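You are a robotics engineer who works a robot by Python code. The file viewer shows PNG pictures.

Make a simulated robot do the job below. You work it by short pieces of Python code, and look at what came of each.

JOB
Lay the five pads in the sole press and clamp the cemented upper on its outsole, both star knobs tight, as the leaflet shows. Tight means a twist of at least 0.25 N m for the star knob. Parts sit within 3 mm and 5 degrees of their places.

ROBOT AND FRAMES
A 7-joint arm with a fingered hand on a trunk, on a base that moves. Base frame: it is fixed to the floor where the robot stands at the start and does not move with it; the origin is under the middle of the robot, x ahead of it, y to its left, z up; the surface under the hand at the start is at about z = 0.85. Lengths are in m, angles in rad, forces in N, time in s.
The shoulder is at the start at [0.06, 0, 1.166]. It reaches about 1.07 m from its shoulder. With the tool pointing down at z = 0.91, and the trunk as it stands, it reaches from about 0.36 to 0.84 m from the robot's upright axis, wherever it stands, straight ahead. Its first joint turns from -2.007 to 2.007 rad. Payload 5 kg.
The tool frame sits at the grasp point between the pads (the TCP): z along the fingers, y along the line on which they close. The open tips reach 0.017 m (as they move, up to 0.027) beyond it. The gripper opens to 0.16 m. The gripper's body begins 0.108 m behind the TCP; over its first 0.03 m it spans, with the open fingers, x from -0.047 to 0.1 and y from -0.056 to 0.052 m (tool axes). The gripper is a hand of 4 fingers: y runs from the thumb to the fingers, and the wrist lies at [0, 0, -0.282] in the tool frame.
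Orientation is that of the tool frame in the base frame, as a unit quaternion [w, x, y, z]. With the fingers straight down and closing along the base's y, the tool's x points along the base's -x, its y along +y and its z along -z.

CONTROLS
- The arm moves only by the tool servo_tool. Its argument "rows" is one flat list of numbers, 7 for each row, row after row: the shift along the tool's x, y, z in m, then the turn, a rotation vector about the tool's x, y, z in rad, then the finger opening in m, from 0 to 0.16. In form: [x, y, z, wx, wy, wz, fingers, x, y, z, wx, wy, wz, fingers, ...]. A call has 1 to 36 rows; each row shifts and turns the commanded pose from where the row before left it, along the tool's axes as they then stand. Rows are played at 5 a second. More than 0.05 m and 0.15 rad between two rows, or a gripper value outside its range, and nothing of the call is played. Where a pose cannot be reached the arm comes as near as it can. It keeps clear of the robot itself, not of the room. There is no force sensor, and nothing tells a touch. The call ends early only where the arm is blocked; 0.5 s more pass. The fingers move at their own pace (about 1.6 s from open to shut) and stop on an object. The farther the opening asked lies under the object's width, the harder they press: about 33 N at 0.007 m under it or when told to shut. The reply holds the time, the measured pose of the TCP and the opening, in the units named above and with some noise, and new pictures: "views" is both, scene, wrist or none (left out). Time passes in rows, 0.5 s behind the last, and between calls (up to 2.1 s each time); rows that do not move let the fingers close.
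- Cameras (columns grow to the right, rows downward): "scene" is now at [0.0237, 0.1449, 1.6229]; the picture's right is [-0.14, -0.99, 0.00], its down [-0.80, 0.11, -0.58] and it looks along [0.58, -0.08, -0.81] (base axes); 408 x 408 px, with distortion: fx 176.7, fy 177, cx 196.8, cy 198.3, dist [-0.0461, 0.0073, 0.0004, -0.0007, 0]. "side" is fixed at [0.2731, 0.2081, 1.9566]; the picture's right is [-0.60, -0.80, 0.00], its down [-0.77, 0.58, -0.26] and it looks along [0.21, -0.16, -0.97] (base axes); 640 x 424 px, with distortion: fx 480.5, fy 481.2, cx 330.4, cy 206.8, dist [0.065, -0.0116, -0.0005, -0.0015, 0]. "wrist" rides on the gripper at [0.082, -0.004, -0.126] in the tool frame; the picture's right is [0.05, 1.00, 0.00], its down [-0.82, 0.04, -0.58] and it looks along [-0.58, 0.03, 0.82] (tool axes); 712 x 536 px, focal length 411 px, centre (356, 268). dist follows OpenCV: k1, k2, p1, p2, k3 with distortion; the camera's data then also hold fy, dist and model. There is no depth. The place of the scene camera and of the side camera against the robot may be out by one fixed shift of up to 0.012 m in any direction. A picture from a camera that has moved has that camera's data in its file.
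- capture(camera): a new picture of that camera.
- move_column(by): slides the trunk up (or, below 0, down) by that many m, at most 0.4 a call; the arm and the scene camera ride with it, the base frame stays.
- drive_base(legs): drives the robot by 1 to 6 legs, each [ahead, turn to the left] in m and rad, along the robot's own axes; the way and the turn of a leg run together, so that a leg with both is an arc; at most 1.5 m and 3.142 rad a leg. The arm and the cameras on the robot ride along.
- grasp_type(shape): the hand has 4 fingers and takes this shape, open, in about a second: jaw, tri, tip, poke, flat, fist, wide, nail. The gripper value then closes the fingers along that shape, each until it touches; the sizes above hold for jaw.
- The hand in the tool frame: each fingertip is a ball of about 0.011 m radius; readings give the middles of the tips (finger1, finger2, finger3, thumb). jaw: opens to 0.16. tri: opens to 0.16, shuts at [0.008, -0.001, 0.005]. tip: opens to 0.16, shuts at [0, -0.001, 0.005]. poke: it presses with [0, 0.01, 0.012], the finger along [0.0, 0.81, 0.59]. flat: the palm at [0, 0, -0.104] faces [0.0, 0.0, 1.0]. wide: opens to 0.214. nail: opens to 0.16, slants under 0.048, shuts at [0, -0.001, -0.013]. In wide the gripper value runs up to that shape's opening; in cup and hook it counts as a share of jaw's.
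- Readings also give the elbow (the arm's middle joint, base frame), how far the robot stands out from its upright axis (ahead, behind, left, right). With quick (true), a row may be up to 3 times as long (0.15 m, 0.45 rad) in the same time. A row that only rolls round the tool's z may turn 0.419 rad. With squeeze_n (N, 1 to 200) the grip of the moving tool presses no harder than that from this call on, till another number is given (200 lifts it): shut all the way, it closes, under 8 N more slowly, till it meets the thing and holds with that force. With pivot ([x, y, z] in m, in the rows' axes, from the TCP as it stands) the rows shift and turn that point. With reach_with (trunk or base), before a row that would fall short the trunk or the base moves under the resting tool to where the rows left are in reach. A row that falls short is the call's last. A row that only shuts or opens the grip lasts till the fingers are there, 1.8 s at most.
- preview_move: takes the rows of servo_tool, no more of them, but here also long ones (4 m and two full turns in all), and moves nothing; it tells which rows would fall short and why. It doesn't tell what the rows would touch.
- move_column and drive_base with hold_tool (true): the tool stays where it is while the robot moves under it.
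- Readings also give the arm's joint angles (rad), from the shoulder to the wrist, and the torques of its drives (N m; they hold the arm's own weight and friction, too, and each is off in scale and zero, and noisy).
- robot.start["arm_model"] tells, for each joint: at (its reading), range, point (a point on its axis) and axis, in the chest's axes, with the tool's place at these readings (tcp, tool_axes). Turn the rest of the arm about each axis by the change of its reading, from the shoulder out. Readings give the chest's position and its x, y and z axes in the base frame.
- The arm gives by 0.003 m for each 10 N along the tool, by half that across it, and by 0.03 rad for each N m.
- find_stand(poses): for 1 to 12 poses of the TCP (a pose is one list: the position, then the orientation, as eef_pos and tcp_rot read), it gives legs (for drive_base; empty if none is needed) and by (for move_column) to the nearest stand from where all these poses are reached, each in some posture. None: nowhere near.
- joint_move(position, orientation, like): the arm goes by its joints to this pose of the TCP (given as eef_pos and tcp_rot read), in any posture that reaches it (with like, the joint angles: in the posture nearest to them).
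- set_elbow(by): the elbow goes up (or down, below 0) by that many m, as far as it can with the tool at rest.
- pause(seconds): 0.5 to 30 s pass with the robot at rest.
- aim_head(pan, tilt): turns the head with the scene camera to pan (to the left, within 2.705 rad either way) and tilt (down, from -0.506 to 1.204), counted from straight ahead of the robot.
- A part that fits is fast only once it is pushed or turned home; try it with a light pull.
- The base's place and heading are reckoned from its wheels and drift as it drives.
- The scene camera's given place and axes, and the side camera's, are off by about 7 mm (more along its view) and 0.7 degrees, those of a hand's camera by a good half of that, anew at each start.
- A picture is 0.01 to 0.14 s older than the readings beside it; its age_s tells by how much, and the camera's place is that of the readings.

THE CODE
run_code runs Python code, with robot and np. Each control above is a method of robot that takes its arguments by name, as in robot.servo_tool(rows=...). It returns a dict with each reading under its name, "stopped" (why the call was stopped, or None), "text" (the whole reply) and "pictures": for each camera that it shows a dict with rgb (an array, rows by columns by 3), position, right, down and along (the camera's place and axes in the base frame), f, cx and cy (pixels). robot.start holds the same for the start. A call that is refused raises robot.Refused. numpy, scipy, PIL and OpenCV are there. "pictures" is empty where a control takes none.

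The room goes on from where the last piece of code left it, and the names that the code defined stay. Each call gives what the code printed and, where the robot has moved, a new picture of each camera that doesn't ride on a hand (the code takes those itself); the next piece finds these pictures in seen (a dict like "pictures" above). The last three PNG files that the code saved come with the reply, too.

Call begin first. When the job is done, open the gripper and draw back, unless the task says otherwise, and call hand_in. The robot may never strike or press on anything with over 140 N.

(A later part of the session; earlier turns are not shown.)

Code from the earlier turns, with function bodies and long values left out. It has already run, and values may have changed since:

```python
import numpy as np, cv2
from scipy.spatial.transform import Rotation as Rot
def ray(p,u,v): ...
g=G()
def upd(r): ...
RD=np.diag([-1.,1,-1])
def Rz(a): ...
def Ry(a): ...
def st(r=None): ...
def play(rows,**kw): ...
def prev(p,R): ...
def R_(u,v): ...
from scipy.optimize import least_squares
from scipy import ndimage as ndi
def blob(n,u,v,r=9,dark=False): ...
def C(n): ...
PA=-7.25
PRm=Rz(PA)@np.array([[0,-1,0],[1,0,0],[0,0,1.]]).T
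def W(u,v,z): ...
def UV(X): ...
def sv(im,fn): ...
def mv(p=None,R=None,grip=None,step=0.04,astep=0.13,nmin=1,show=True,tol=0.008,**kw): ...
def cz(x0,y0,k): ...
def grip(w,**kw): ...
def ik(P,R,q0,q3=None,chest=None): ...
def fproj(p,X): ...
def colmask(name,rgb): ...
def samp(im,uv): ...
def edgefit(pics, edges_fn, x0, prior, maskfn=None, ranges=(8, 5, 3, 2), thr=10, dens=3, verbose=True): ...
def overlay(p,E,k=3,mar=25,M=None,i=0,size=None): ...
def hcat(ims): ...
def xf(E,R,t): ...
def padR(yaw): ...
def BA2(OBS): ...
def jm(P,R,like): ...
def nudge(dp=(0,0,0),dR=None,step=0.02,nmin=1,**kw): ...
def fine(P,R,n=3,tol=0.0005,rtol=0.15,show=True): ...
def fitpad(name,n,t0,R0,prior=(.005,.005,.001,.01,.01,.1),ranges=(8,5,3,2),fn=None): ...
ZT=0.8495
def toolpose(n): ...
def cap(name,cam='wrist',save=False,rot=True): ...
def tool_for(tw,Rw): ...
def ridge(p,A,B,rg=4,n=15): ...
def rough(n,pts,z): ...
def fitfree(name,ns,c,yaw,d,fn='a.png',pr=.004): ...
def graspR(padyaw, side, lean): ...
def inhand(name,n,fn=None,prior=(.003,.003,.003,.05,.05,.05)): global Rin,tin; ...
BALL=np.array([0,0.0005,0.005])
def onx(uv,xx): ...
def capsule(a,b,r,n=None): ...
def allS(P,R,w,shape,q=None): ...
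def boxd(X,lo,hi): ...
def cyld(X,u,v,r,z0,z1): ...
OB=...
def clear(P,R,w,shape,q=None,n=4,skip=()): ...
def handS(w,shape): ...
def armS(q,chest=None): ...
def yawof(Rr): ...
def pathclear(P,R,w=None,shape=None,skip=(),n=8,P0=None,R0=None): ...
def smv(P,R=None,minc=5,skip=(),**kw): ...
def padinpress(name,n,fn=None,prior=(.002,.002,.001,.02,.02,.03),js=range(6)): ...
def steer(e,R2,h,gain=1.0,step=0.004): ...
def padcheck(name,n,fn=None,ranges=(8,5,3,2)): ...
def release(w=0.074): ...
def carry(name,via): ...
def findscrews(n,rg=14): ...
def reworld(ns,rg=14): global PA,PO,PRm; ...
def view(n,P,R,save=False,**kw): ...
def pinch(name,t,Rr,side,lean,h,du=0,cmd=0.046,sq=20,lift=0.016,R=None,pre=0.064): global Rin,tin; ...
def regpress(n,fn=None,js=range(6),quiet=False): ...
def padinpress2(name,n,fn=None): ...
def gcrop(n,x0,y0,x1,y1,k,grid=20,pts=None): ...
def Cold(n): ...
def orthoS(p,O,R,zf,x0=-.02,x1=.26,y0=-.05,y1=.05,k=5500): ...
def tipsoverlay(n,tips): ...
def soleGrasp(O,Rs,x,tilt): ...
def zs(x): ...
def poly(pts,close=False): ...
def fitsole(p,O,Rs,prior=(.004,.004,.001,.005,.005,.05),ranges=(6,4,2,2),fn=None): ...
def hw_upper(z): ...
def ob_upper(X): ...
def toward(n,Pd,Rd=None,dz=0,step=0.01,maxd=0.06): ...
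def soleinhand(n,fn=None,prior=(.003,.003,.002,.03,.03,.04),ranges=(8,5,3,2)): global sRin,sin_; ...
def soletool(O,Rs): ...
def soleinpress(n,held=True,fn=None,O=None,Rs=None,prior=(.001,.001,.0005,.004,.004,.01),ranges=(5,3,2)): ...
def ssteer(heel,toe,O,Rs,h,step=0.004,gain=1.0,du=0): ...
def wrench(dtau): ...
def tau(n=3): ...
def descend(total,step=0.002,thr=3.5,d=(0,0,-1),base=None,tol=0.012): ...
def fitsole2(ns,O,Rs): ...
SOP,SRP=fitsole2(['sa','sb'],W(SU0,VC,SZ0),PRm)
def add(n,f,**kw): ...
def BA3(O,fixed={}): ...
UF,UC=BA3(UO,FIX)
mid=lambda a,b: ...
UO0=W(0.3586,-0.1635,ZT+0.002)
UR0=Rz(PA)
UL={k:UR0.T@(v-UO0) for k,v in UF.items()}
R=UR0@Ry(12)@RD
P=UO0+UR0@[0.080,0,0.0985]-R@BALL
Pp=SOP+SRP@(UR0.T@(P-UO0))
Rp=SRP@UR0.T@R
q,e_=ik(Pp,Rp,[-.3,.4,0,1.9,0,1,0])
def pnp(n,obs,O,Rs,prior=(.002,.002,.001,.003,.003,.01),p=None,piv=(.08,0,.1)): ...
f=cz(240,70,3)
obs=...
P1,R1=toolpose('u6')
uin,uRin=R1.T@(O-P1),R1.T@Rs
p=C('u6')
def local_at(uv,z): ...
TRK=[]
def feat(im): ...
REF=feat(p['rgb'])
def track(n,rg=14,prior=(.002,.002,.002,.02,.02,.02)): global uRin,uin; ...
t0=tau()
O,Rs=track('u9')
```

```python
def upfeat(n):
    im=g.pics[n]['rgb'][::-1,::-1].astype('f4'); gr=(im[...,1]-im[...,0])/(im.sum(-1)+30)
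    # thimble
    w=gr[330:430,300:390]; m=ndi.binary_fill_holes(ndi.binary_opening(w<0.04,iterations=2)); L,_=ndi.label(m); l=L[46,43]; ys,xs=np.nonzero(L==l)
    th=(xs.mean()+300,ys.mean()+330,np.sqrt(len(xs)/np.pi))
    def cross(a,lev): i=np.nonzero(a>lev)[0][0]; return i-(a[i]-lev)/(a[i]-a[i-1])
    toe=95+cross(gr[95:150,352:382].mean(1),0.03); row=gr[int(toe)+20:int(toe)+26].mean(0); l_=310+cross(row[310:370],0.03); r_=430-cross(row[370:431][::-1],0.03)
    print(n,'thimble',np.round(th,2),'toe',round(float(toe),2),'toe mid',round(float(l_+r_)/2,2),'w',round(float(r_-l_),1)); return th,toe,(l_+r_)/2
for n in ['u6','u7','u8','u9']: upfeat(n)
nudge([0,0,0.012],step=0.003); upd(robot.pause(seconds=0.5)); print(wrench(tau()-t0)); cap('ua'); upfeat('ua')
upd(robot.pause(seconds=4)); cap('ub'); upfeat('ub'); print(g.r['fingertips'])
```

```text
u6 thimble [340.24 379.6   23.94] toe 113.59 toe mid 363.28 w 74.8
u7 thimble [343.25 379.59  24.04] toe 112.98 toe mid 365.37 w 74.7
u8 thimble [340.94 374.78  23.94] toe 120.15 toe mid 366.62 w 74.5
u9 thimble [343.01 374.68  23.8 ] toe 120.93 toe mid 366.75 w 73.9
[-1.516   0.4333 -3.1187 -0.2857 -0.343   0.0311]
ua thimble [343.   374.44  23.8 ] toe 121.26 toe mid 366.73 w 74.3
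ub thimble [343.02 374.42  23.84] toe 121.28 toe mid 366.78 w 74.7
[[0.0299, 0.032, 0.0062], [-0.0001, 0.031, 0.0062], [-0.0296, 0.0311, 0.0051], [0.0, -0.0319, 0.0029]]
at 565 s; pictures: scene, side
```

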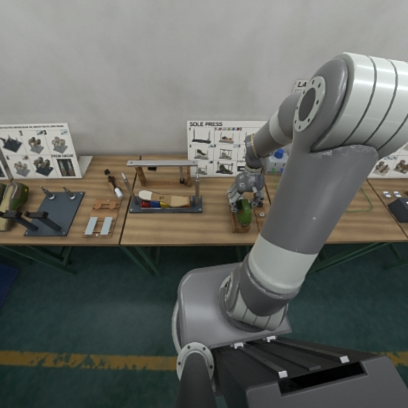

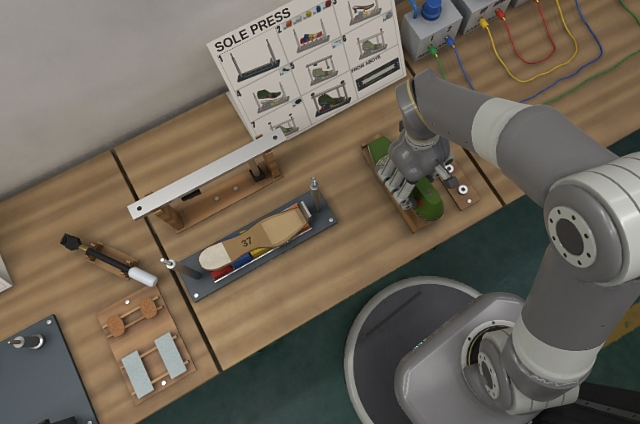

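```python
O6,R6=pnp('u6',obs,UO0,UR0); P6,RT6=toolpose('u6'); uin0,uRin0=RT6.T@(O6-P6),RT6.T@R6
th,toe_,mid_=upfeat('u6'); p=C('u6'); O,Rs=O6,R6
KTH=local_at(R_(*th[:2]),UL['TH'][2]); KTO=local_at(R_(mid_,toe_),0.024); KL=local_at(f(215,435),.126); KR=local_at(f(455,438),.126); print(KTH,KTO)
def upinhand(n):
    global uin,uRin
    th,toe_,mid_=upfeat(n); P1,R1=toolpose(n)
    O,Rs=pnp(n,[(KTH,np.array(R_(*th[:2]))),(KTO,np.array(R_(mid_,toe_)))],P1+R1@uin0,R1@uRin0,prior=(.001,.001,.001,.03,.03,.03),piv=(.08,0,.0985))
    uin,uRin=R1.T@(O-P1),R1.T@Rs; return O,Rs
O,Rs=upinhand('ub')
def uptool(O,Rs):
    R=Rs@uRin.T; return O-R@uin,R
OB['upper']=lambda X:boxd(X,[.32,-.165,.8],[.397,.09,.915])
smv(g.cp+[0,0,0.06],step=0.012); smv(g.cp+[0,0,0.19],step=0.025); print(g.cp)
Pt,Rt=uptool(SOP,SRP); print(Pt,UV(Pt))
prev([Pt[0],Pt[1],1.23],Rt)
mv([0.46,0.07,1.23],Rz(-45)@g.cR,step=0.025,astep=0.07,show=False)
mv([Pt[0],Pt[1],1.23],Rt,step=0.025,astep=0.07); upd(robot.pause(seconds=0.5))
cap('uc',save=True); O,Rs=upinhand('uc'); print(UV(O),UV(O+Rs@[.2415,0,0]))
```

```text
pnp move [1.5 0.7 1. ] [ 0.39 -0.01 -0.07] res [0.4 0.9 0.5 0.2 0.3 0.4 0.5 0.7 0.2 0.8 0.5 0.4 0.9]
u6 thimble [340.24 379.6   23.94] toe 113.59 toe mid 363.28 w 74.8
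[0.0435 0.0003 0.1385] [0.2401 0.0004 0.024 ]
ub thimble [343.02 374.42  23.84] toe 121.28 toe mid 366.78 w 74.7
pnp move [-0.2 -0.9 -0.1] [ 0.45  1.65 -0.71] res [0. 0.]
clear [('upper', 37), ('table', 102), ('postR', 123), ('bed', 160)] q [ 0.46  0.2   0.17  2.09 -0.42  1.25 -2.03] lim 0.47 ikerr 0.0
clear [('upper', 97), ('postR', 123), ('table', 162), ('toestop', 203)] q [ 0.47  0.01  0.17  1.79 -0.63  1.87 -2.33] lim 0.33 ikerr 0.0
[ 0.4192 -0.1214  1.2249]
[0.5503 0.2646 0.9918] [-0.0406 -0.0022  0.9918]
every row is in reach
fingertips at the last pose, as now bent (base frame): [[0.585, 0.292, 1.228], [0.581, 0.262, 1.223], [0.577, 0.233, 1.217], [0.518, 0.27, 1.225]]
t 574.9 pos [0.5521 0.2635 1.2284] err(mm) [ 1.8 -1.1 -1.6] rot err(deg) [ 0.3 -0.2  0. ] gap 0.041 stop None 
  q [-0.08, 0.269, 0.405, 1.484, -0.398, 1.557, 0.122] tau [0.01, -25.87, 3.46, -12.75, 0.52, -0.2, 0.03] elb [0.1923, 0.0289, 1.5281] chestz 1.1668
uc thimble [343.68 367.91  23.15] toe 136.24 toe mid 368.98 w 74.3
pnp move [-1.4  1.2 -0.3] [ 4.82 -0.55 -1.09] res [0. 0.]
[-0.1266 -0.0019  1.1309] [ 0.1144 -0.0044  1.1151]
at 575 s; pictures: scene, side, uc.png
```

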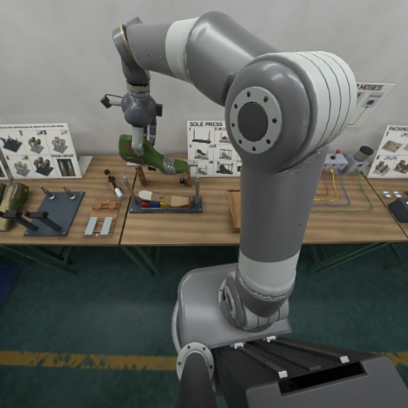

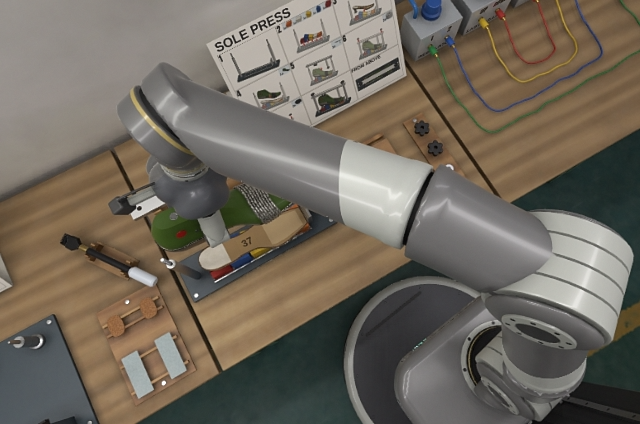

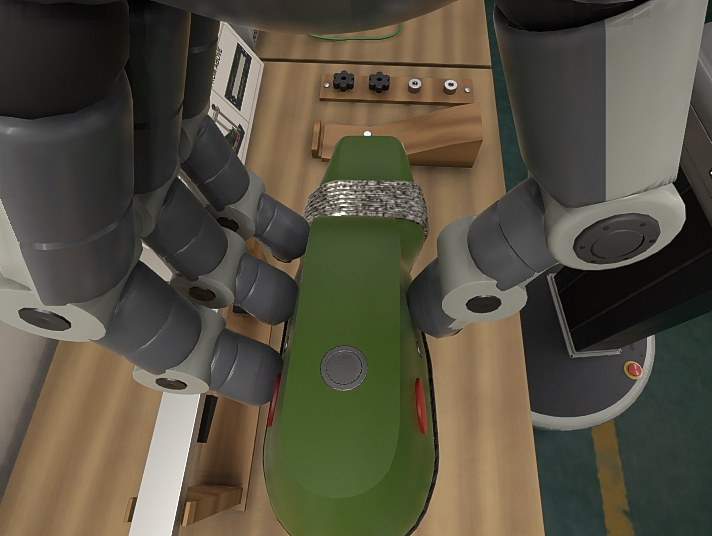

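```python
th6=upfeat('u6')[0]; p=C('u6'); O,Rs=O6,R6
KA=local_at(R_(th6[0]-th6[2],th6[1]),UL['TH'][2]); KB=local_at(R_(th6[0]+th6[2],th6[1]),UL['TH'][2])
def upfeat(n):
    im=g.pics[n]['rgb'][::-1,::-1].astype('f4'); gr=(im[...,1]-im[...,0])/(im.sum(-1)+30)
    w=gr[315:430,300:390]; m=ndi.binary_fill_holes(ndi.binary_opening(w<0.04,iterations=2)); L,nl=ndi.label(m)
    l=min(range(1,nl+1),key=lambda i:abs((L==i).sum()-1700)); ys,xs=np.nonzero(L==l)
    th=(xs.mean()+300,ys.mean()+315,np.sqrt(len(xs)/np.pi))
    def cross(a,lev): i=np.nonzero(a>lev)[0][0]; return i-(a[i]-lev)/(a[i]-a[i-1])
    toe=95+cross(gr[95:190,352:386].mean(1),0.03); row=gr[int(toe)+20:int(toe)+26].mean(0); l_=310+cross(row[310:370],0.03); r_=430-cross(row[370:431][::-1],0.03)
    print(n,'thimble',np.round(th,2),'toe',round(float(toe),2),'toe mid',round(float(l_+r_)/2,2),'w',round(float(r_-l_),1)); return th,toe,(l_+r_)/2
def upinhand(n):
    global uin,uRin
    th,toe_,mid_=upfeat(n); P1,R1=toolpose(n)
    ob=[(KTH,R_(*th[:2])),(KTO,R_(mid_,toe_))]+[(KA,R_(th[0]-th[2],th[1])),(KB,R_(th[0]+th[2],th[1]))]*4
    O,Rs=pnp(n,[(a,np.array(b)) for a,b in ob],P1+R1@uin0,R1@uRin0,prior=(.002,.002,.004,.06,.06,.06),piv=(.08,0,.0985))
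    uin,uRin=R1.T@(O-P1),R1.T@Rs; return O,Rs
upinhand('uc')
Pt,Rt=uptool(SOP,SRP); print(UV(Pt))
mv([Pt[0],Pt[1],1.22],Rt,step=0.01,astep=0.02,show=False)
smv(Pt+[0,0,0.045]+PRm[:,0]*-0.002,step=0.022); upd(robot.pause(seconds=0.5)); st(); cap('ud',save=True)
def upinpress(n):
    O,Rs=upinhand(n); q,z=regpress(n); p=C(n); dR=Rot.from_rotvec(z[3:]).as_matrix(); O=q['position']+dR@(O-p['position']); Rs=dR@Rs
    h=SRP.T@(O+Rs@[0.02,0,.057]-SOP)-[0.02,0,.057]; t_=SRP.T@(O+Rs@[.24,0,.011]-SOP)-[.24,0,.011]
    print('UPPER vs sole: heel',(h*1e3).round(1),'toe',(t_*1e3).round(1),'ypr',Rot.from_matrix(SRP.T@Rs).as_euler('zyx',degrees=True).round(2)); return O,Rs,h,t_
O,Rs,h,t_=upinpress('ud')
```

```text
u6 thimble [340.24 379.6   23.94] toe 113.59 toe mid 363.28 w 74.8
uc thimble [343.68 367.91  23.15] toe 136.31 toe mid 368.98 w 74.3
pnp move [-1.8 -0.2 -4.8] [ 4.34  0.9  -0.31] res [0. 0. 0. 0. 0. 0. 0. 0. 0. 0.]
[-0.0414 -0.0016  0.9965]
clear [('postL', 64), ('pads', 66), ('bar', 73), ('upL', 90)] q [-0.12  0.42  0.4   1.78 -0.34  1.02  0.38] lim 0.73 ikerr 0.0
t 579.6 pos [0.5522 0.267  1.0389] err(mm) [ 0.9 -0.3 -2.6] rot err(deg) [0.1 0.  0. ] gap 0.041 stop None 
  q [-0.103, 0.421, 0.419, 1.78, -0.351, 1.016, 0.389] tau [-0.21, -27.49, 4.31, -11.46, 0.19, -0.24, 0.02] elb [0.2494, 0.0367, 1.5029] chestz 1.1672
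ud thimble [342.32 364.64  22.88] toe 141.81 toe mid 373.75 w 81.9
pnp move [-2.5 -0.5 -6.1] [ 5.59  2.06 -0.63] res [0.1 0.  0.  0.  0.  0.  0.  0.  0.  0. ]
reg: shift [ 3.6  0.5 -3.4] rot [ 0.2 -0.1 -0.9] n [8, 5] ['C', 'D', 'E'] res [0.4, 0.3, 0.1, 0.1, 0.3]
UPPER vs sole: heel [-0.6 -0.6 39.1] toe [-1.5 -3.5 34.8] ypr [-0.42  1.15 -1.41]
at 580 s; pictures: scene, side, ud.png
```

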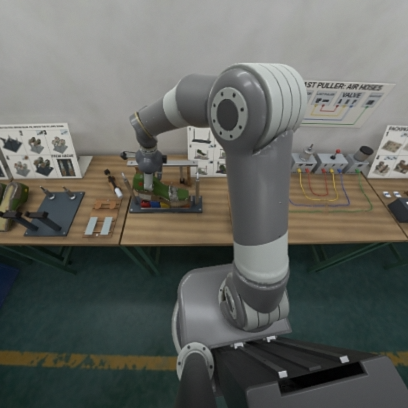

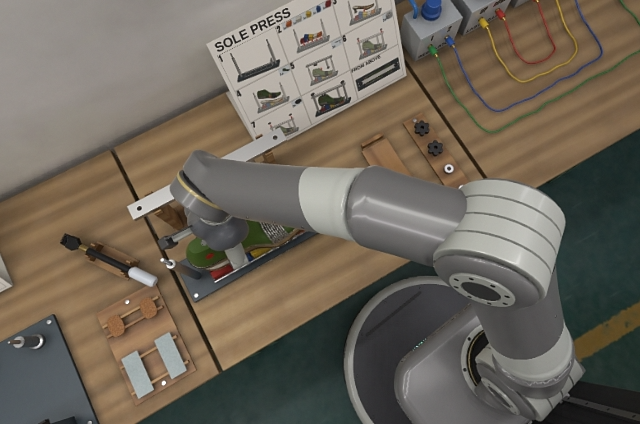

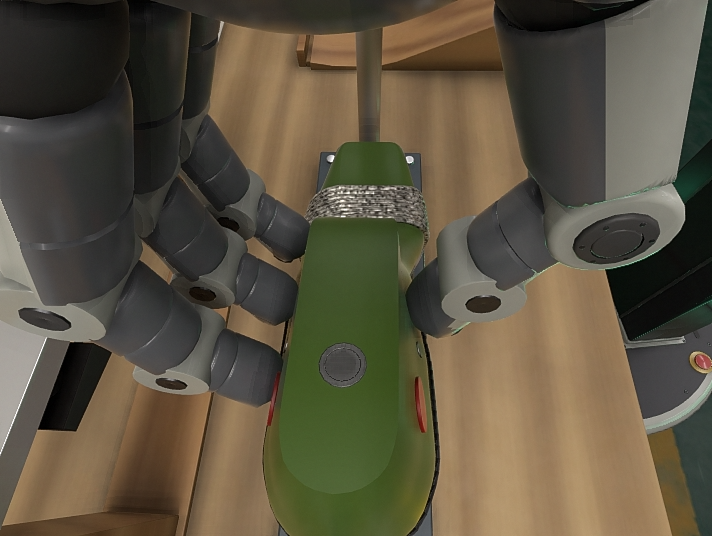

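```python
def upfeat(n):
    im=g.pics[n]['rgb'][::-1,::-1].astype('f4'); gr=(im[...,1]-np.maximum(im[...,0],im[...,2]))/(im.sum(-1)+30)
    w=gr[315:430,300:390]; m=ndi.binary_fill_holes(ndi.binary_opening(w<0.04,iterations=2)); L,nl=ndi.label(m)
    l=min(range(1,nl+1),key=lambda i:abs((L==i).sum()-1700)); ys,xs=np.nonzero(L==l)
    th=(xs.mean()+300,ys.mean()+315,np.sqrt(len(xs)/np.pi))
    def cross(a,lev): i=np.nonzero(a>lev)[0][0]; return i-(a[i]-lev)/(a[i]-a[i-1])
    toe=95+cross(gr[95:190,352:386].mean(1),0.045); row=gr[int(toe)+20:int(toe)+26].mean(0); l_=310+cross(row[310:370],0.05); r_=430-cross(row[370:431][::-1],0.05)
    print(n,'thimble',np.round(th,2),'toe',round(float(toe),2),'toe mid',round(float(l_+r_)/2,2),'w',round(float(r_-l_),1)); return th,toe,(l_+r_)/2
th6,toe_,mid_=upfeat('u6'); p=C('u6'); O,Rs=O6,R6
KTH=local_at(R_(*th6[:2]),UL['TH'][2]); KTO=local_at(R_(mid_,toe_),0.024); KA=local_at(R_(th6[0]-th6[2],th6[1]),UL['TH'][2]); KB=local_at(R_(th6[0]+th6[2],th6[1]),UL['TH'][2])
def avgpose(n):
    p=g.pics[n]; P1,R1=toolpose(n); A=np.array([P1,p['fk'][0],p['tcp'][0],p['cmd'][0]]); print('  poses',((A-A.mean(0))@PRm*1e3).round(1).tolist())
    return np.array([.3,.3,.25,.15])@A,Rot.from_matrix([R1,p['fk'][1],p['tcp'][1]]).mean().as_matrix()
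def upinpress(n):
    upinhand(n); P1,R1=avgpose(n); O,Rs=P1+R1@uin,R1@uRin
    h=SRP.T@(O+Rs@[0.02,0,.057]-SOP)-[0.02,0,.057]; t_=SRP.T@(O+Rs@[.24,0,.011]-SOP)-[.24,0,.011]
    print('UPPER vs sole: heel',(h*1e3).round(1),'toe',(t_*1e3).round(1),'ypr',Rot.from_matrix(SRP.T@Rs).as_euler('zyx',degrees=True).round(2)); return O,Rs,h,t_
O,Rs,h,t_=upinpress('ud')
def usteer(n,O,Rs,hh,du=0,step=0.006):
    P1,R1=avgpose(n); Pt,Rt=uptool(SOP+[0,0,hh]+PRm[:,0]*du,SRP); nudge(Pt-P1,Rt@R1.T,step=step); upd(robot.pause(seconds=0.5)); st()
usteer('ud',O,Rs,0.013,du=-0.0015); cap('ue',save=True); O,Rs,h,t_=upinpress('ue')
```

```text
u6 thimble [340.24 379.6   23.94] toe 113.91 toe mid 363.25 w 72.9
ud thimble [342.32 364.64  22.88] toe 142.17 toe mid 369.47 w 71.9
pnp move [-1.5 -0.6 -6.3] [ 5.45  1.02 -0.31] res [0. 0. 0. 0. 0. 0. 0. 0. 0. 0.]
  poses [[-0.7, -0.5, -1.0], [-0.2, 0.4, 0.9], [0.6, 0.5, -1.2], [0.4, -0.4, 1.4]]
UPPER vs sole: heel [-3.5  0.8 43.2] toe [-4.5  0.2 38.9] ypr [-0.08  1.13 -0.3 ]
  poses [[-0.7, -0.5, -1.0], [-0.2, 0.4, 0.9], [0.6, 0.5, -1.2], [0.4, -0.4, 1.4]]
t 582.1 pos [0.5502 0.2654 1.0108] err(mm) [-0.3 -1.5 -1.5] rot err(deg) [ 0.1 -0.  -0. ] gap 0.0412 stop None 
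  q [-0.126, 0.457, 0.4, 1.806, -0.367, 0.951, 0.435] tau [-0.18, -28.33, 4.53, -10.72, 0.12, -0.33, 0.03] elb [0.2606, 0.0414, 1.4983] chestz 1.1672
ue thimble [340.64 363.83  22.87] toe 142.42 toe mid 369.69 w 71.0
pnp move [-1.3 -0.9 -6.2] [ 5.57  1.2  -0.37] res [0. 0. 0. 0. 0. 0. 0. 0. 0. 0.]
  poses [[-0.7, 1.3, -1.2], [0.3, 0.0, 0.7], [1.0, -0.7, -0.5], [-0.5, -0.6, 1.0]]
UPPER vs sole: heel [-0.7  0.6 13.6] toe [-0.8 -0.1 12.8] ypr [-0.16  0.21 -0.18]
at 582 s; pictures: scene, side, ue.png
```

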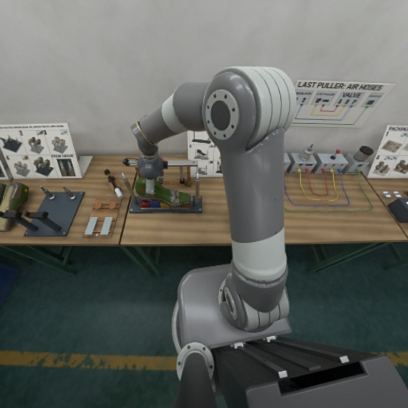

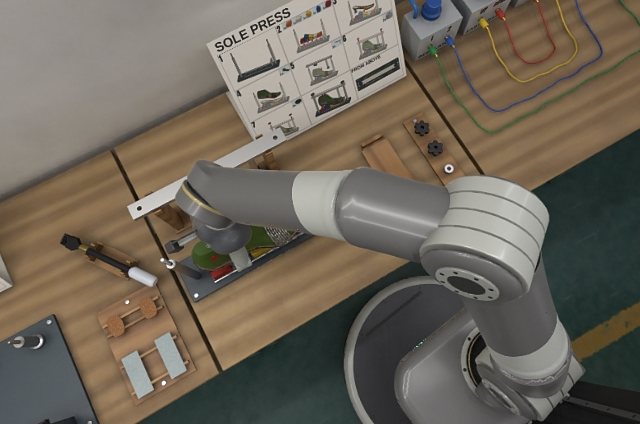

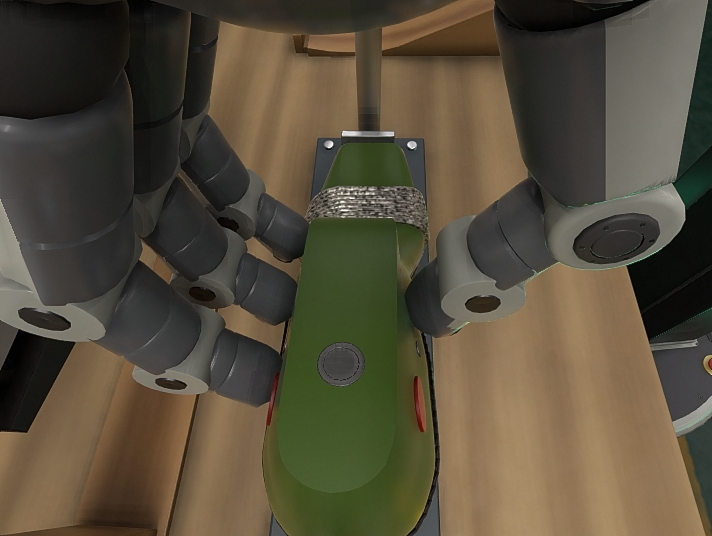

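```python
q,z=regpress('ue'); P1,R1=toolpose('ue'); p=C('ue'); dR=Rot.from_rotvec(z[3:]).as_matrix(); O_=q['position']+dR@(P1+R1@uin-p['position']); Rs_=dR@R1@uRin
h2=SRP.T@(O_+Rs_@[0.02,0,.057]-SOP)-[0.02,0,.057]; t2=SRP.T@(O_+Rs_@[.24,0,.011]-SOP)-[.24,0,.011]; print(h2*1e3,t2*1e3)
m=(h+t_+h2+t2)/4; assert np.abs(m[:2]).max()<0.003
nudge(PRm@[-m[0]-0.0003,-m[1]+0.0003,-0.005],step=0.003)
descend(0.016,thr=6)
cap('uf'); O,Rs,h,t_=upinpress('uf'); regpress('uf');
```

```text
reg: shift [ 6.1 -0.9 -0.9] rot [ 0.5  0.4 -0.9] n [12, 18, 11] ['C', 'D'] res [0.9, 0.5, 0.7, 1.8, 1.9]
[ 4.6328  0.9411 11.6657] [ 4.4155 -0.3731 10.6564]
2.0 fk-cmd [0.5 0.6 0.8] F [ 0.1  0.2 -0.2] M [-0.09  0.02 -0.03]
4.0 fk-cmd [ 0.4 -0.6  0.5] F [ 0.2  0.6 -0.1] M [-0.23  0.06 -0.04]
6.0 fk-cmd [-0.1 -0.5 -0.1] F [ 0.5  0.4 -0.1] M [-0.15  0.15 -0.01]
8.0 fk-cmd [ 0.1 -1.2  0.3] F [0.3 0.4 0.6] M [-0.13  0.11 -0.01]
10.0 fk-cmd [-1.1 -0.6  0.9] F [ 1.1 -0.   1.3] M [-0.15  0.24  0.04]
12.0 fk-cmd [-0.3 -1.7  1.3] F [-0.2  1.1  3.6] M [-0.27 -0.   -0.02]
14.0 fk-cmd [ 0.5 -1.2  0.3] F [-0.9  0.3  8. ] M [-0.1  -0.05 -0.  ]
uf thimble [340.88 367.88  23.08] toe 136.96 toe mid 369.64 w 70.3
pnp move [-1.3 -0.5 -5.1] [ 4.45  1.27 -0.36] res [0. 0. 0. 0. 0. 0. 0. 0. 0. 0.]
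  poses [[0.4, -0.3, 0.3], [0.4, 0.3, -0.4], [-0.1, 0.3, 0.8], [-0.7, -0.4, -0.7]]
UPPER vs sole: heel [-1.7  0.4 -3.9] toe [-0.7 -0.1  0.9] ypr [-0.15 -1.23  0.14]
reg: shift [-3.6  0.1 -1.1] rot [ 0.1 -0.  -1. ] n [13, 21, 17] ['C', 'D'] res [0.8, 0.6, 0.7, 3.0, 2.9]
at 592 s; pictures: scene, side
```

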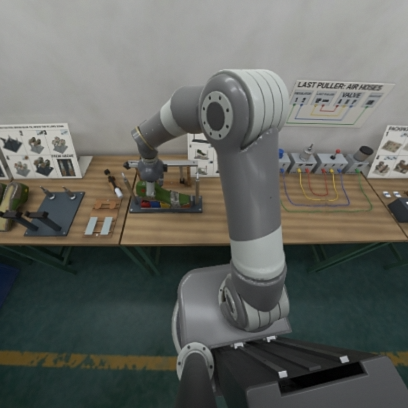

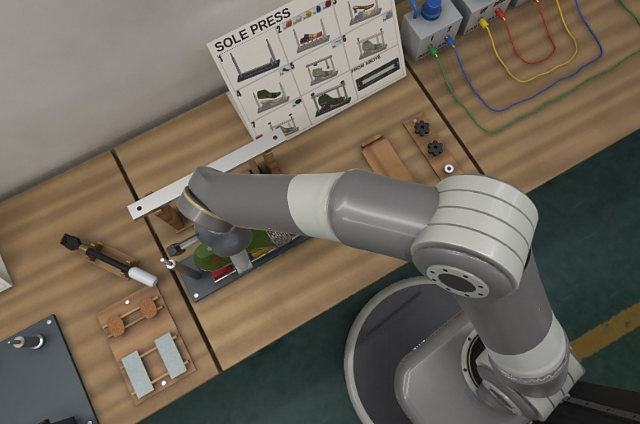

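```python
st()
print(g.r.keys())
import inspect
print(OB)
cap('a0',save=True)
```

```text
t 591.8 pos [0.5514 0.2683 0.9948] err(mm) [ 0.6 -0.7  1.5] rot err(deg) [-0.1 -0.2 -0.1] gap 0.0412 stop None 
  q [-0.145, 0.482, 0.386, 1.815, -0.374, 0.911, 0.464] tau [0.19, -24.51, 3.42, -8.12, 0.0, -0.3, 0.01] elb [0.2679, 0.0473, 1.4944] chestz 1.1652
dict_keys(['stopped', 'text', 'time_s', 'eef_pos', 'tcp_rot', 'finger_gap', 'shape', 'fingertips', 'joint angles', 'joint torques', 'elbow', "joints allow a turn about the tool's z of", 'trunk travel left (down, up)', 'robot x, y, heading', 'stands out', 'chest position', 'chest axes', 'head pan, tilt', 'pictures'])
{'postL': <function <lambda> at 0x7f19857ae520>, 'postR': <function <lambda> at 0x7f19857aed40>, 'toestop': <function <lambda> at 0x7f19857ae3e0>, 'bed': <function <lambda> at 0x7f19857aea20>, 'rails': <function <lambda> at 0x7f19857ae160>, 'table': <function <lambda> at 0x7f19857adbc0>, 'wall': <function <lambda> at 0x7f19857adb20>, 'upL': <function <lambda> at 0x7f19857adda0>, 'upR': <function <lambda> at 0x7f19857ada80>, 'bar': <function <lambda> at 0x7f19857ac860>, 'rod': <function <lambda> at 0x7f19857aca40>, 'leaflet': <function <lambda> at 0x7f19857ad620>, 'upper': <function <lambda> at 0x7f19857a3e20>, 'sole': <function <lambda> at 0x7f1985be71a0>, 'pads': <function <lambda> at 0x7f19857af920>}
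at 592 s; pictures: a0.png
```

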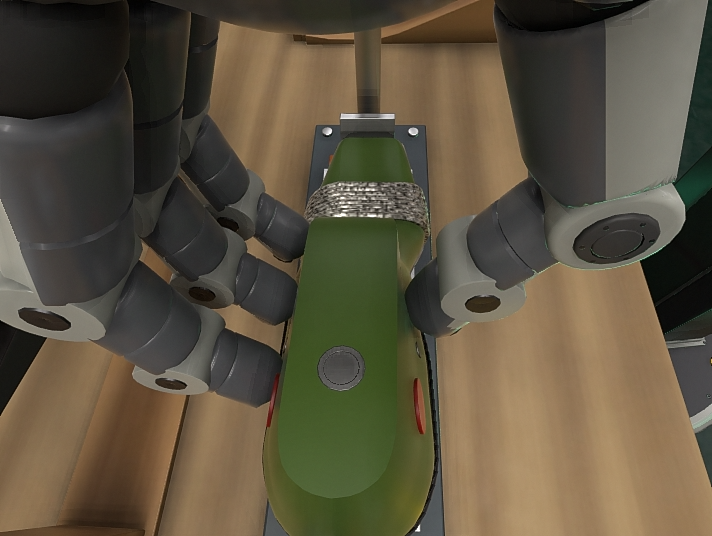

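```python
print(g.cp,g.grip)
play([[0,0,0,0,0,0,0.034]]*2+[[0,0,0,0,0,0,0.040]]*2+[[0,0,0,0,0,0,0.046]]*2+[[0,0,0,0,0,0,0.054]]*2+[[0,0,0,0,0,0,0.064]]*2+[[0,0,0,0,0,0,0.08]]*2)
g.grip=0.08
st()
cap('a1',save=True)
```

```text
[0.5508 0.269  0.9933] 0.028
t 595.4 pos [0.5513 0.2677 0.9921] err(mm) [ 0.5 -1.3 -1.2] rot err(deg) [ 0.1 -0.1 -0.2] gap 0.0781 stop None 
  q [-0.141, 0.487, 0.387, 1.817, -0.37, 0.906, 0.461] tau [-0.22, -25.73, 3.97, -8.6, 0.08, -0.27, 0.05] elb [0.2699, 0.0447, 1.4904] chestz 1.1652
at 595 s; pictures: scene, side, a1.png
```

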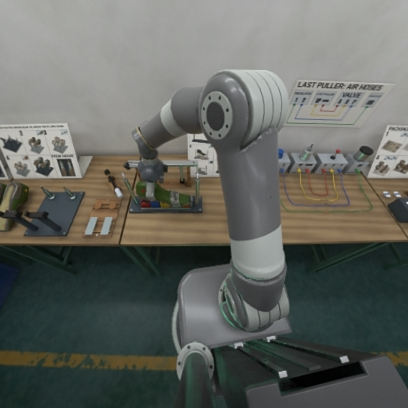

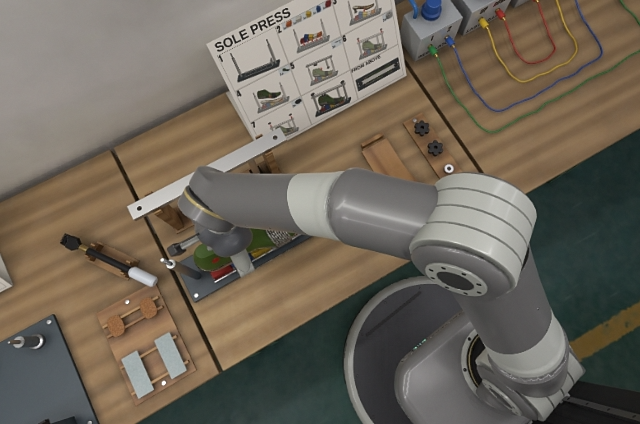

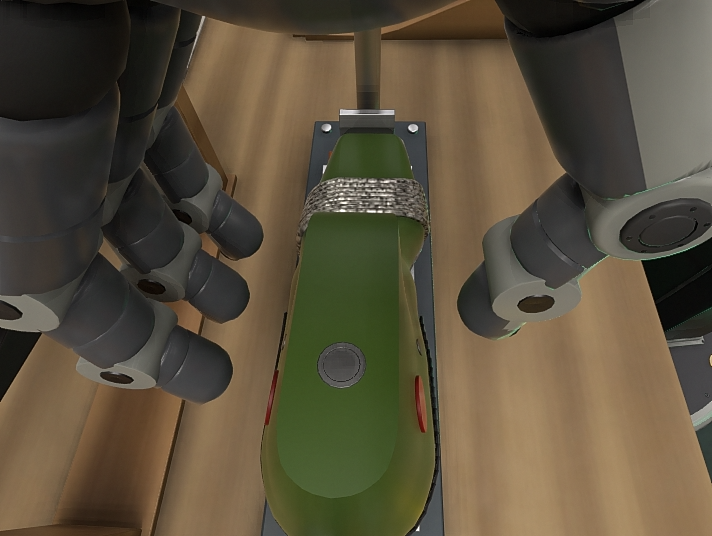

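```python
P=g.cp+np.array([0,0,0.07])
print(pathclear(P,g.cR,0.08,'jaw',skip=('pads',)))
smv(P,g.cR,step=0.015,skip=('pads',))
cap('a2',save=True)
print(UV(g.cp), np.round(g.cR,3))
```

```text
clear [('postL', 28), ('bar', 45), ('upL', 65), ('rod', 81)] q [-0.14  0.39  0.39  1.75 -0.37  1.1   0.37] lim 0.7 ikerr 0.0
28
clear [('postL', 28), ('bar', 41), ('upL', 62), ('rod', 79)] q [-0.14  0.39  0.39  1.75 -0.37  1.1   0.37] lim 0.7 ikerr 0.0
[-0.045  -0.0023  1.0633] [[ 0.125  0.991  0.043]
 [ 0.984 -0.129  0.121]
 [ 0.125  0.027 -0.992]]
at 597 s; pictures: scene, side, a2.png
```

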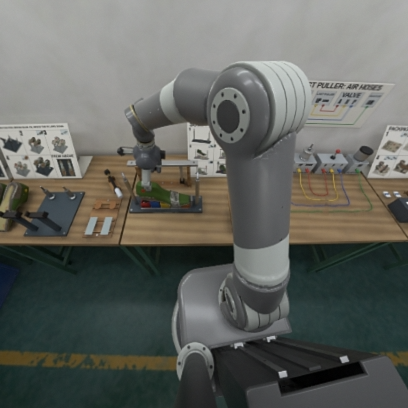

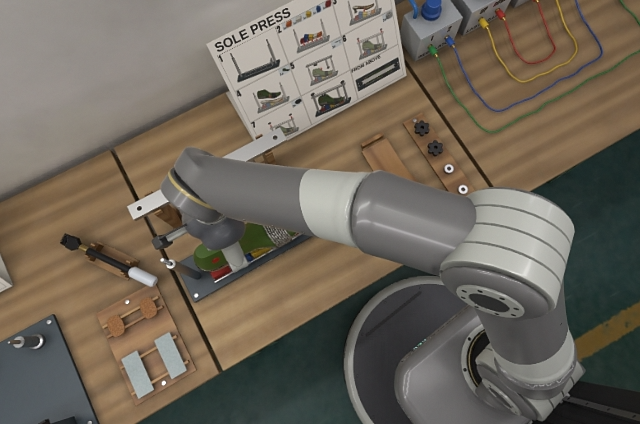

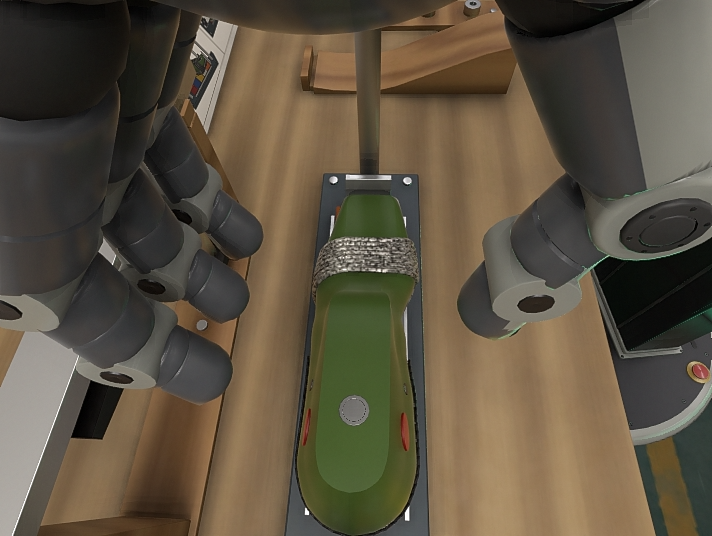

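```python
for n in list(g.pics.keys())[-60:]:
    try:
        P,R=toolpose(n)
        c=C(n)
        print(n,np.round(UV(P),3),'z',np.round(PRm.T@R[:,2],2),'x',np.round(PRm.T@R[:,0],2))
    except Exception as e: print(n,e)
print({k:np.round(v,4) for k,v in UL.items()})
print(SOP,SRP)
```

```text
s3 [-0.099 -0.08   1.2  ] z [ 0.03 -0.26 -0.97] x [ 0.12 -0.96  0.26]
s4 [-0.074 -0.035  1.192] z [-0.21 -0.01 -0.98] x [-0.98 -0.01  0.21]
s5 [0.019 0.038 1.19 ] z [-0.01  0.09 -1.  ] x [-0.01  1.    0.09]
s6 [ 0.077 -0.014  1.189] z [ 0.21  0.   -0.98] x [0.98 0.   0.21]
p1 [ 0.042 -0.141  1.001] z [-0.  0. -1.] x [-1.   -0.01  0.  ]
p2 [-0.088 -0.15   0.999] z [-0.  0. -1.] x [-1.   -0.01  0.  ]
p3 [-0.008 -0.136  0.999] z [-0.  0. -1.] x [ 0. -1. -0.]
p4 [ 0.107 -0.201  1.01 ] z [-0.05  0.12 -0.99] x [ 0.32 -0.94 -0.13]
r1 [-0.031  0.208  1.091] z [-0. -0. -1.] x [ 0.01 -1.    0.  ]
r2 [-0.072  0.205  1.081] z [-0. -0. -1.] x [-0.95 -0.3   0.  ]
t [-0.041  0.     1.179] z [-0.35  0.01 -0.94] x [-0.94 -0.02  0.35]
h1 [ 0.146 -0.416  1.505] z [ 0.01  0.95 -0.33] x [0.06 0.33 0.94]
w1 [0.223 0.032 1.25 ] z [ 0.39  0.42 -0.82] x [-0.56 -0.6  -0.57]
w2 [0.619 0.113 1.251] z [ 0.22  0.53 -0.82] x [-0.31 -0.76 -0.57]
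o1 [-0.049 -0.115  0.937] z [-0.2   0.04 -0.98] x [ 0.96 -0.18 -0.21]
o2 [-0.049 -0.117  0.88 ] z [-0.2   0.04 -0.98] x [ 0.96 -0.18 -0.21]
o3 [ 0.008 -0.133  0.87 ] z [ 0.45  0.01 -0.89] x [0.89 0.03 0.46]
o4 [-0.05  -0.116  0.896] z [-0.2   0.04 -0.98] x [ 0.96 -0.18 -0.21]
o5 [-0.05  -0.116  0.895] z [-0.2   0.03 -0.98] x [ 0.96 -0.18 -0.21]
o6 [-0.098  0.001  0.907] z [-0.22 -0.   -0.98] x [ 0.98  0.   -0.22]
o7 [-0.098  0.     0.896] z [-0.22 -0.01 -0.98] x [ 0.98  0.   -0.22]
t2 [0.048 0.002 0.962] z [ 0.29  0.01 -0.96] x [ 0.96 -0.01  0.29]
f1 [-0.029 -0.099  0.977] z [-0.    0.21 -0.98] x [-0.   -0.98 -0.21]
lg1 [ 0.239 -0.119  1.2  ] z [-0.  0. -1.] x [-0.99 -0.12  0.  ]
lg2 [ 0.146 -0.416  1.505] z [ 0.01  0.95 -0.33] x [0.06 0.33 0.94]
g1 [-0.067 -0.057  1.191] z [-0.   -0.2  -0.98] x [ 0.   -0.98  0.2 ]
g2 [ 0.094 -0.058  1.191] z [ 0.   -0.21 -0.98] x [ 0.   -0.98  0.21]
g3 [-0.019 -0.051  1.192] z [-0.37 -0.   -0.93] x [-0.93 -0.01  0.37]
v3 [ 0.122 -0.121  0.941] z [ 0.37  0.   -0.93] x [-0.93 -0.01 -0.37]
v2 [ 0.2   -0.118  1.06 ] z [ 0.    0.01 -1.  ] x [-1.   -0.01 -0.  ]
v1 [ 0.299 -0.079  1.13 ] z [ 0.   -0.31 -0.95] x [ 0.01 -0.95  0.31]
so1 [ 0.237 -0.106  0.933] z [ 0.01 -0.36 -0.93] x [ 0.03 -0.93  0.36]
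so2 [ 0.242 -0.105  0.905] z [ 0.01 -0.36 -0.93] x [ 0.03 -0.93  0.36]
so3 [ 0.243 -0.106  0.891] z [ 0.01 -0.36 -0.93] x [ 0.03 -0.93  0.36]
so4 [ 0.242 -0.106  0.891] z [ 0.01 -0.36 -0.93] x [ 0.03 -0.93  0.36]
so5 [ 0.242 -0.103  0.901] z [ 0.01 -0.36 -0.93] x [ 0.03 -0.93  0.36]
so6 [ 0.242 -0.104  0.901] z [ 0.01 -0.36 -0.93] x [ 0.03 -0.93  0.36]
so7 [-0.042  0.001  0.97 ] z [-0.35  0.01 -0.94] x [-0.94 -0.03  0.35]
so8 [-0.043  0.     0.948] z [-0.35  0.01 -0.94] x [-0.94 -0.03  0.35]
so9 [-0.044  0.001  0.928] z [-0.35  0.01 -0.94] x [-0.94 -0.02  0.35]
sa [-0.012 -0.     1.047] z [-0.35  0.01 -0.94] x [-0.94 -0.03  0.35]
sb [-0.007 -0.099  0.959] z [ 0.    0.37 -0.93] x [-0.   -0.93 -0.37]
u1 [ 0.371 -0.09   1.111] z [ 0.01 -0.37 -0.93] x [ 0.01 -0.93  0.37]
u2 [ 0.268 -0.109  1.059] z [ 0.14  0.   -0.99] x [-0.99 -0.01 -0.14]
u4 [ 0.403 -0.053  1.119] z [-0. -0. -1.] x [-0.01  1.   -0.  ]
u3 [ 0.457 -0.036  1.049] z [-0.14 -0.   -0.99] x [ 0.99  0.01 -0.14]
u5 [ 0.359 -0.081  1.014] z [ 0.   -0.21 -0.98] x [-0.   -0.98  0.21]
u6 [ 0.359 -0.083  0.955] z [ 0.   -0.21 -0.98] x [-0.01 -0.98  0.21]
u7 [ 0.358 -0.083  0.954] z [-0.   -0.21 -0.98] x [-0.   -0.98  0.21]
u8 [ 0.359 -0.083  0.962] z [ 0.   -0.21 -0.98] x [-0.   -0.98  0.21]
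u9 [ 0.359 -0.083  0.962] z [ 0.   -0.21 -0.98] x [-0.   -0.98  0.21]
ua [ 0.359 -0.082  0.973] z [ 0.   -0.21 -0.98] x [-0.   -0.98  0.21]
ub [ 0.359 -0.082  0.973] z [ 0.   -0.21 -0.98] x [-0.   -0.98  0.21]
uc [-0.041 -0.002  1.228] z [-0.19 -0.01 -0.98] x [-0.98 -0.    0.19]
ud [-0.044 -0.002  1.039] z [-0.15  0.02 -0.99] x [-0.99 -0.    0.15]
ue [-0.043 -0.     1.01 ] z [-0.13  0.03 -0.99] x [-0.99 -0.    0.13]
uf [-0.044 -0.002  0.994] z [-0.12  0.03 -0.99] x [-0.99 -0.    0.12]
a0 [-0.044 -0.002  0.994] z [-0.12  0.03 -0.99] x [-0.99 -0.    0.12]
a1 [-0.046 -0.003  0.991] z [-0.13  0.03 -0.99] x [-0.99 -0.    0.13]
a2 [-0.044 -0.001  1.062] z [-0.13  0.03 -0.99] x [-0.99  0.    0.13]
{'CBl': array([0.0839, 0.0253, 0.0342]), 'CTl': array([0.0835, 0.0319, 0.0706]), 'CTr': array([ 0.0841, -0.0279,  0.0711]), 'RDl': array([0.0391, 0.0221, 0.1153]), 'RDr': array([ 0.0392, -0.0218,  0.1151]), 'RVl': array([0.0606, 0.0237, 0.1007]), 'RVr': array([ 0.0604, -0.0229,  0.1003]), 'TH': array([0.0437, 0.0001, 0.1385]), 'crbL': array([ 0.0032,  0.0354, -0.0006]), 'crtL': array([0.0031, 0.0355, 0.0615]), 'crtR': array([ 0.0033, -0.036 ,  0.0614]), 'sIL': array([0.2439, 0.0292, 0.0195]), 'sIR': array([ 0.244 , -0.0302,  0.02  ]), 'sOL': array([0.253 , 0.0298, 0.0191]), 'sOR': array([ 0.2525, -0.0303,  0.0211]), 'tL': array([0.2414, 0.0222, 0.0198]), 'tR': array([ 0.2404, -0.0228,  0.0223])}
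[0.5617 0.3437 0.89  ] [[-0.1322  0.9912 -0.008 ]
 [-0.9912 -0.1323 -0.0103]
 [-0.0113  0.0065  0.9999]]
at 597 s; pictures: none, as the robot has not moved
```

```python
OB['shoe']=lambda X: np.minimum(np.minimum(boxd(X,(-0.124,-0.038,0.8),(0.122,0.038,0.94)),boxd(X,(-0.124,-0.036,0.8),(0.05,0.036,0.985))),boxd(X,(-0.122,-0.024,0.8),(-0.01,0.024,1.03)))
smv(W(-0.03,-0.04,1.16),Rz(-97)@RD,step=0.03)
smv(W(-0.02,-0.12,1.16),Rz(-7.4)@Ry(-30)@RD,step=0.03)
st()
R=Rz(-7.41)@Ry(-45)@RD
print(np.round(PRm.T@R[:,2],2))
for P in [W(-0.0,-0.11,0.96)]:
    print(pathclear(P,R,0.08,'jaw'))
    print(ik(P,R,np.array(g.r['joint angles'])))
```

```text
clear [('shoe', 27), ('bar', 66), ('postL', 72), ('upL', 85)] q [-0.18  0.27  0.4   1.65 -0.54  1.48  0.3 ] lim 0.58 ikerr 0.0
clear [('postL', 81), ('shoe', 113), ('postR', 148), ('bar', 164)] q [-0.45 -0.12  0.39  2.18 -0.78  0.99 -0.55] lim 0.19 ikerr 0.0
t 601.5 pos [0.4313 0.2595 1.1591] err(mm) [ 0.5  0.1 -0.9] rot err(deg) [-0.1  0.   0.1] gap 0.0787 stop None 
  q [-0.314, -0.136, 0.518, 2.183, -0.75, 0.965, -0.567] tau [0.06, -11.42, 0.27, -10.54, -0.58, -0.49, 0.1] elb [0.0354, 0.0124, 1.5558] chestz 1.1652
[ 0.    0.71 -0.71]
clear [('shoe', 38), ('pads', 48), ('table', 74), ('bed', 92)] q [-0.48  0.36  0.52  2.51 -2.    1.    0.82] lim 0.06 ikerr 0.0
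38
(array([-0.4779,  0.3629,  0.518 ,  2.5052, -2.0003,  0.9982,  0.8162]), np.float64(3.6493531768526463e-10))
at 601 s; pictures: scene, side
```

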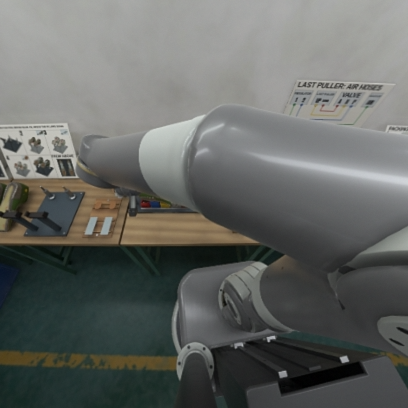

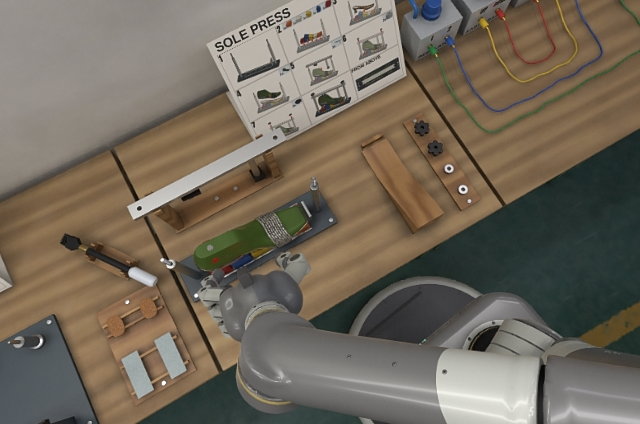

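```python
R=Rz(-7.41)@Ry(-22)@RD
P=W(0.0,-0.10,1.10)
grip(0.16)
smv(P,R,step=0.03)
cap('b1',save=True)
P=W(0.0,-0.105,0.95)
smv(P,R,step=0.03)
st()
cap('b2',save=True)
```

```text
gap 0.1598 [[0.0304, 0.0897, 0.0071], [0.0, 0.0904, 0.0064], [-0.0304, 0.0906, 0.0058], [0.0002, -0.0934, 0.0035]]
clear [('postL', 72), ('shoe', 78), ('postR', 96), ('pads', 144)] q [-0.2  -0.02  0.52  2.2  -0.64  0.87 -0.68] lim 0.29 ikerr 0.0
clear [('shoe', 27), ('pads', 34), ('postL', 72), ('table', 73)] q [-0.32  0.29  0.44  2.34 -1.16  0.57  0.05] lim 0.23 ikerr 0.0
t 605.6 pos [0.4425 0.2367 0.9493] err(mm) [-0.6 -0.9 -0.7] rot err(deg) [-0.2 -0.2  0. ] gap 0.1599 stop None 
  q [-0.407, 0.279, 0.353, 2.344, -1.127, 0.545, 0.038] tau [-0.18, -18.73, 2.32, -6.7, -0.39, -0.16, 0.08] elb [0.1873, 0.072, 1.5272] chestz 1.1652
at 606 s; pictures: scene, side, b1.png, b2.png
```

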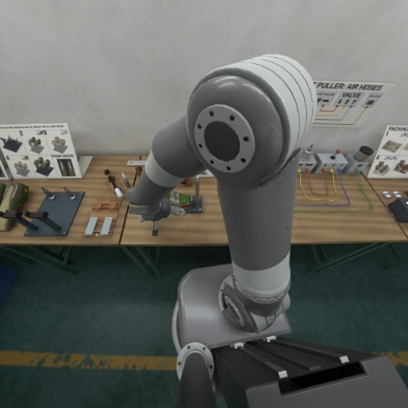

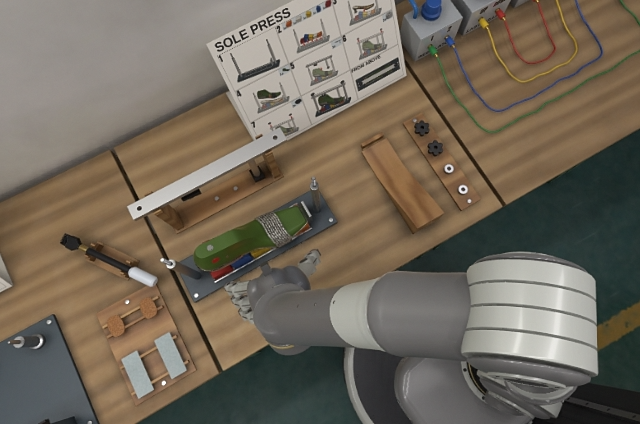

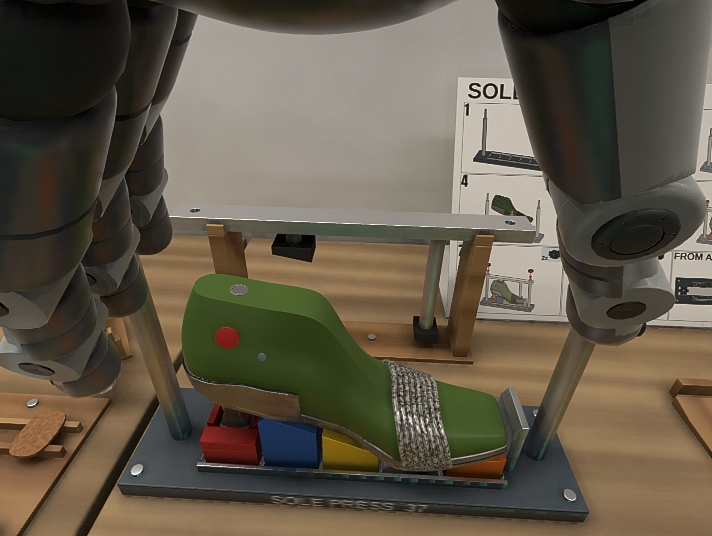

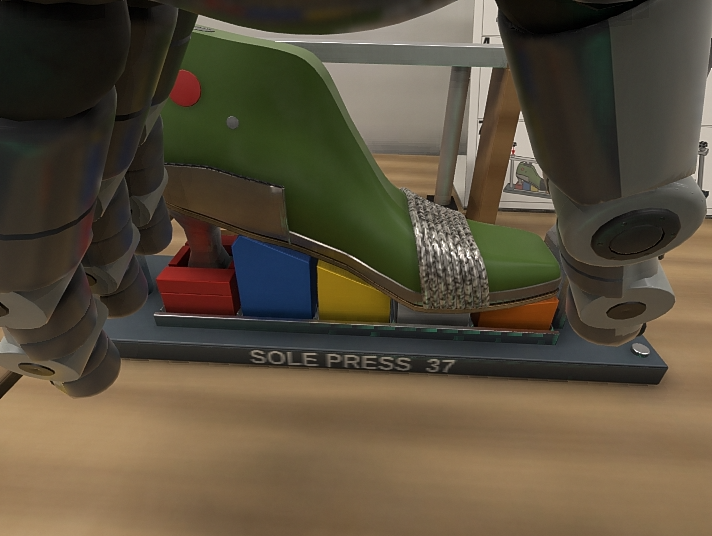

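```python
def rimg(n): return np.ascontiguousarray(g.pics[n]['rgb'][::-1,::-1])
from PIL import Image
import cv2
def zoom(n,x0,y0,x1,y1,k,gain=1.3):
    im=rimg(n)[y0:y1,x0:x1]
    im=cv2.resize(im,None,fx=k,fy=k,interpolation=cv2.INTER_CUBIC)
    return np.clip(im.astype(float)*gain,0,255).astype(np.uint8)
Image.fromarray(zoom('b2',150,130,580,350,3)).save('z1.png')
Image.fromarray(zoom('b1',160,260,560,500,3)).save('z2.png')
```

```text
at 606 s; pictures: z1.png, z2.png
```

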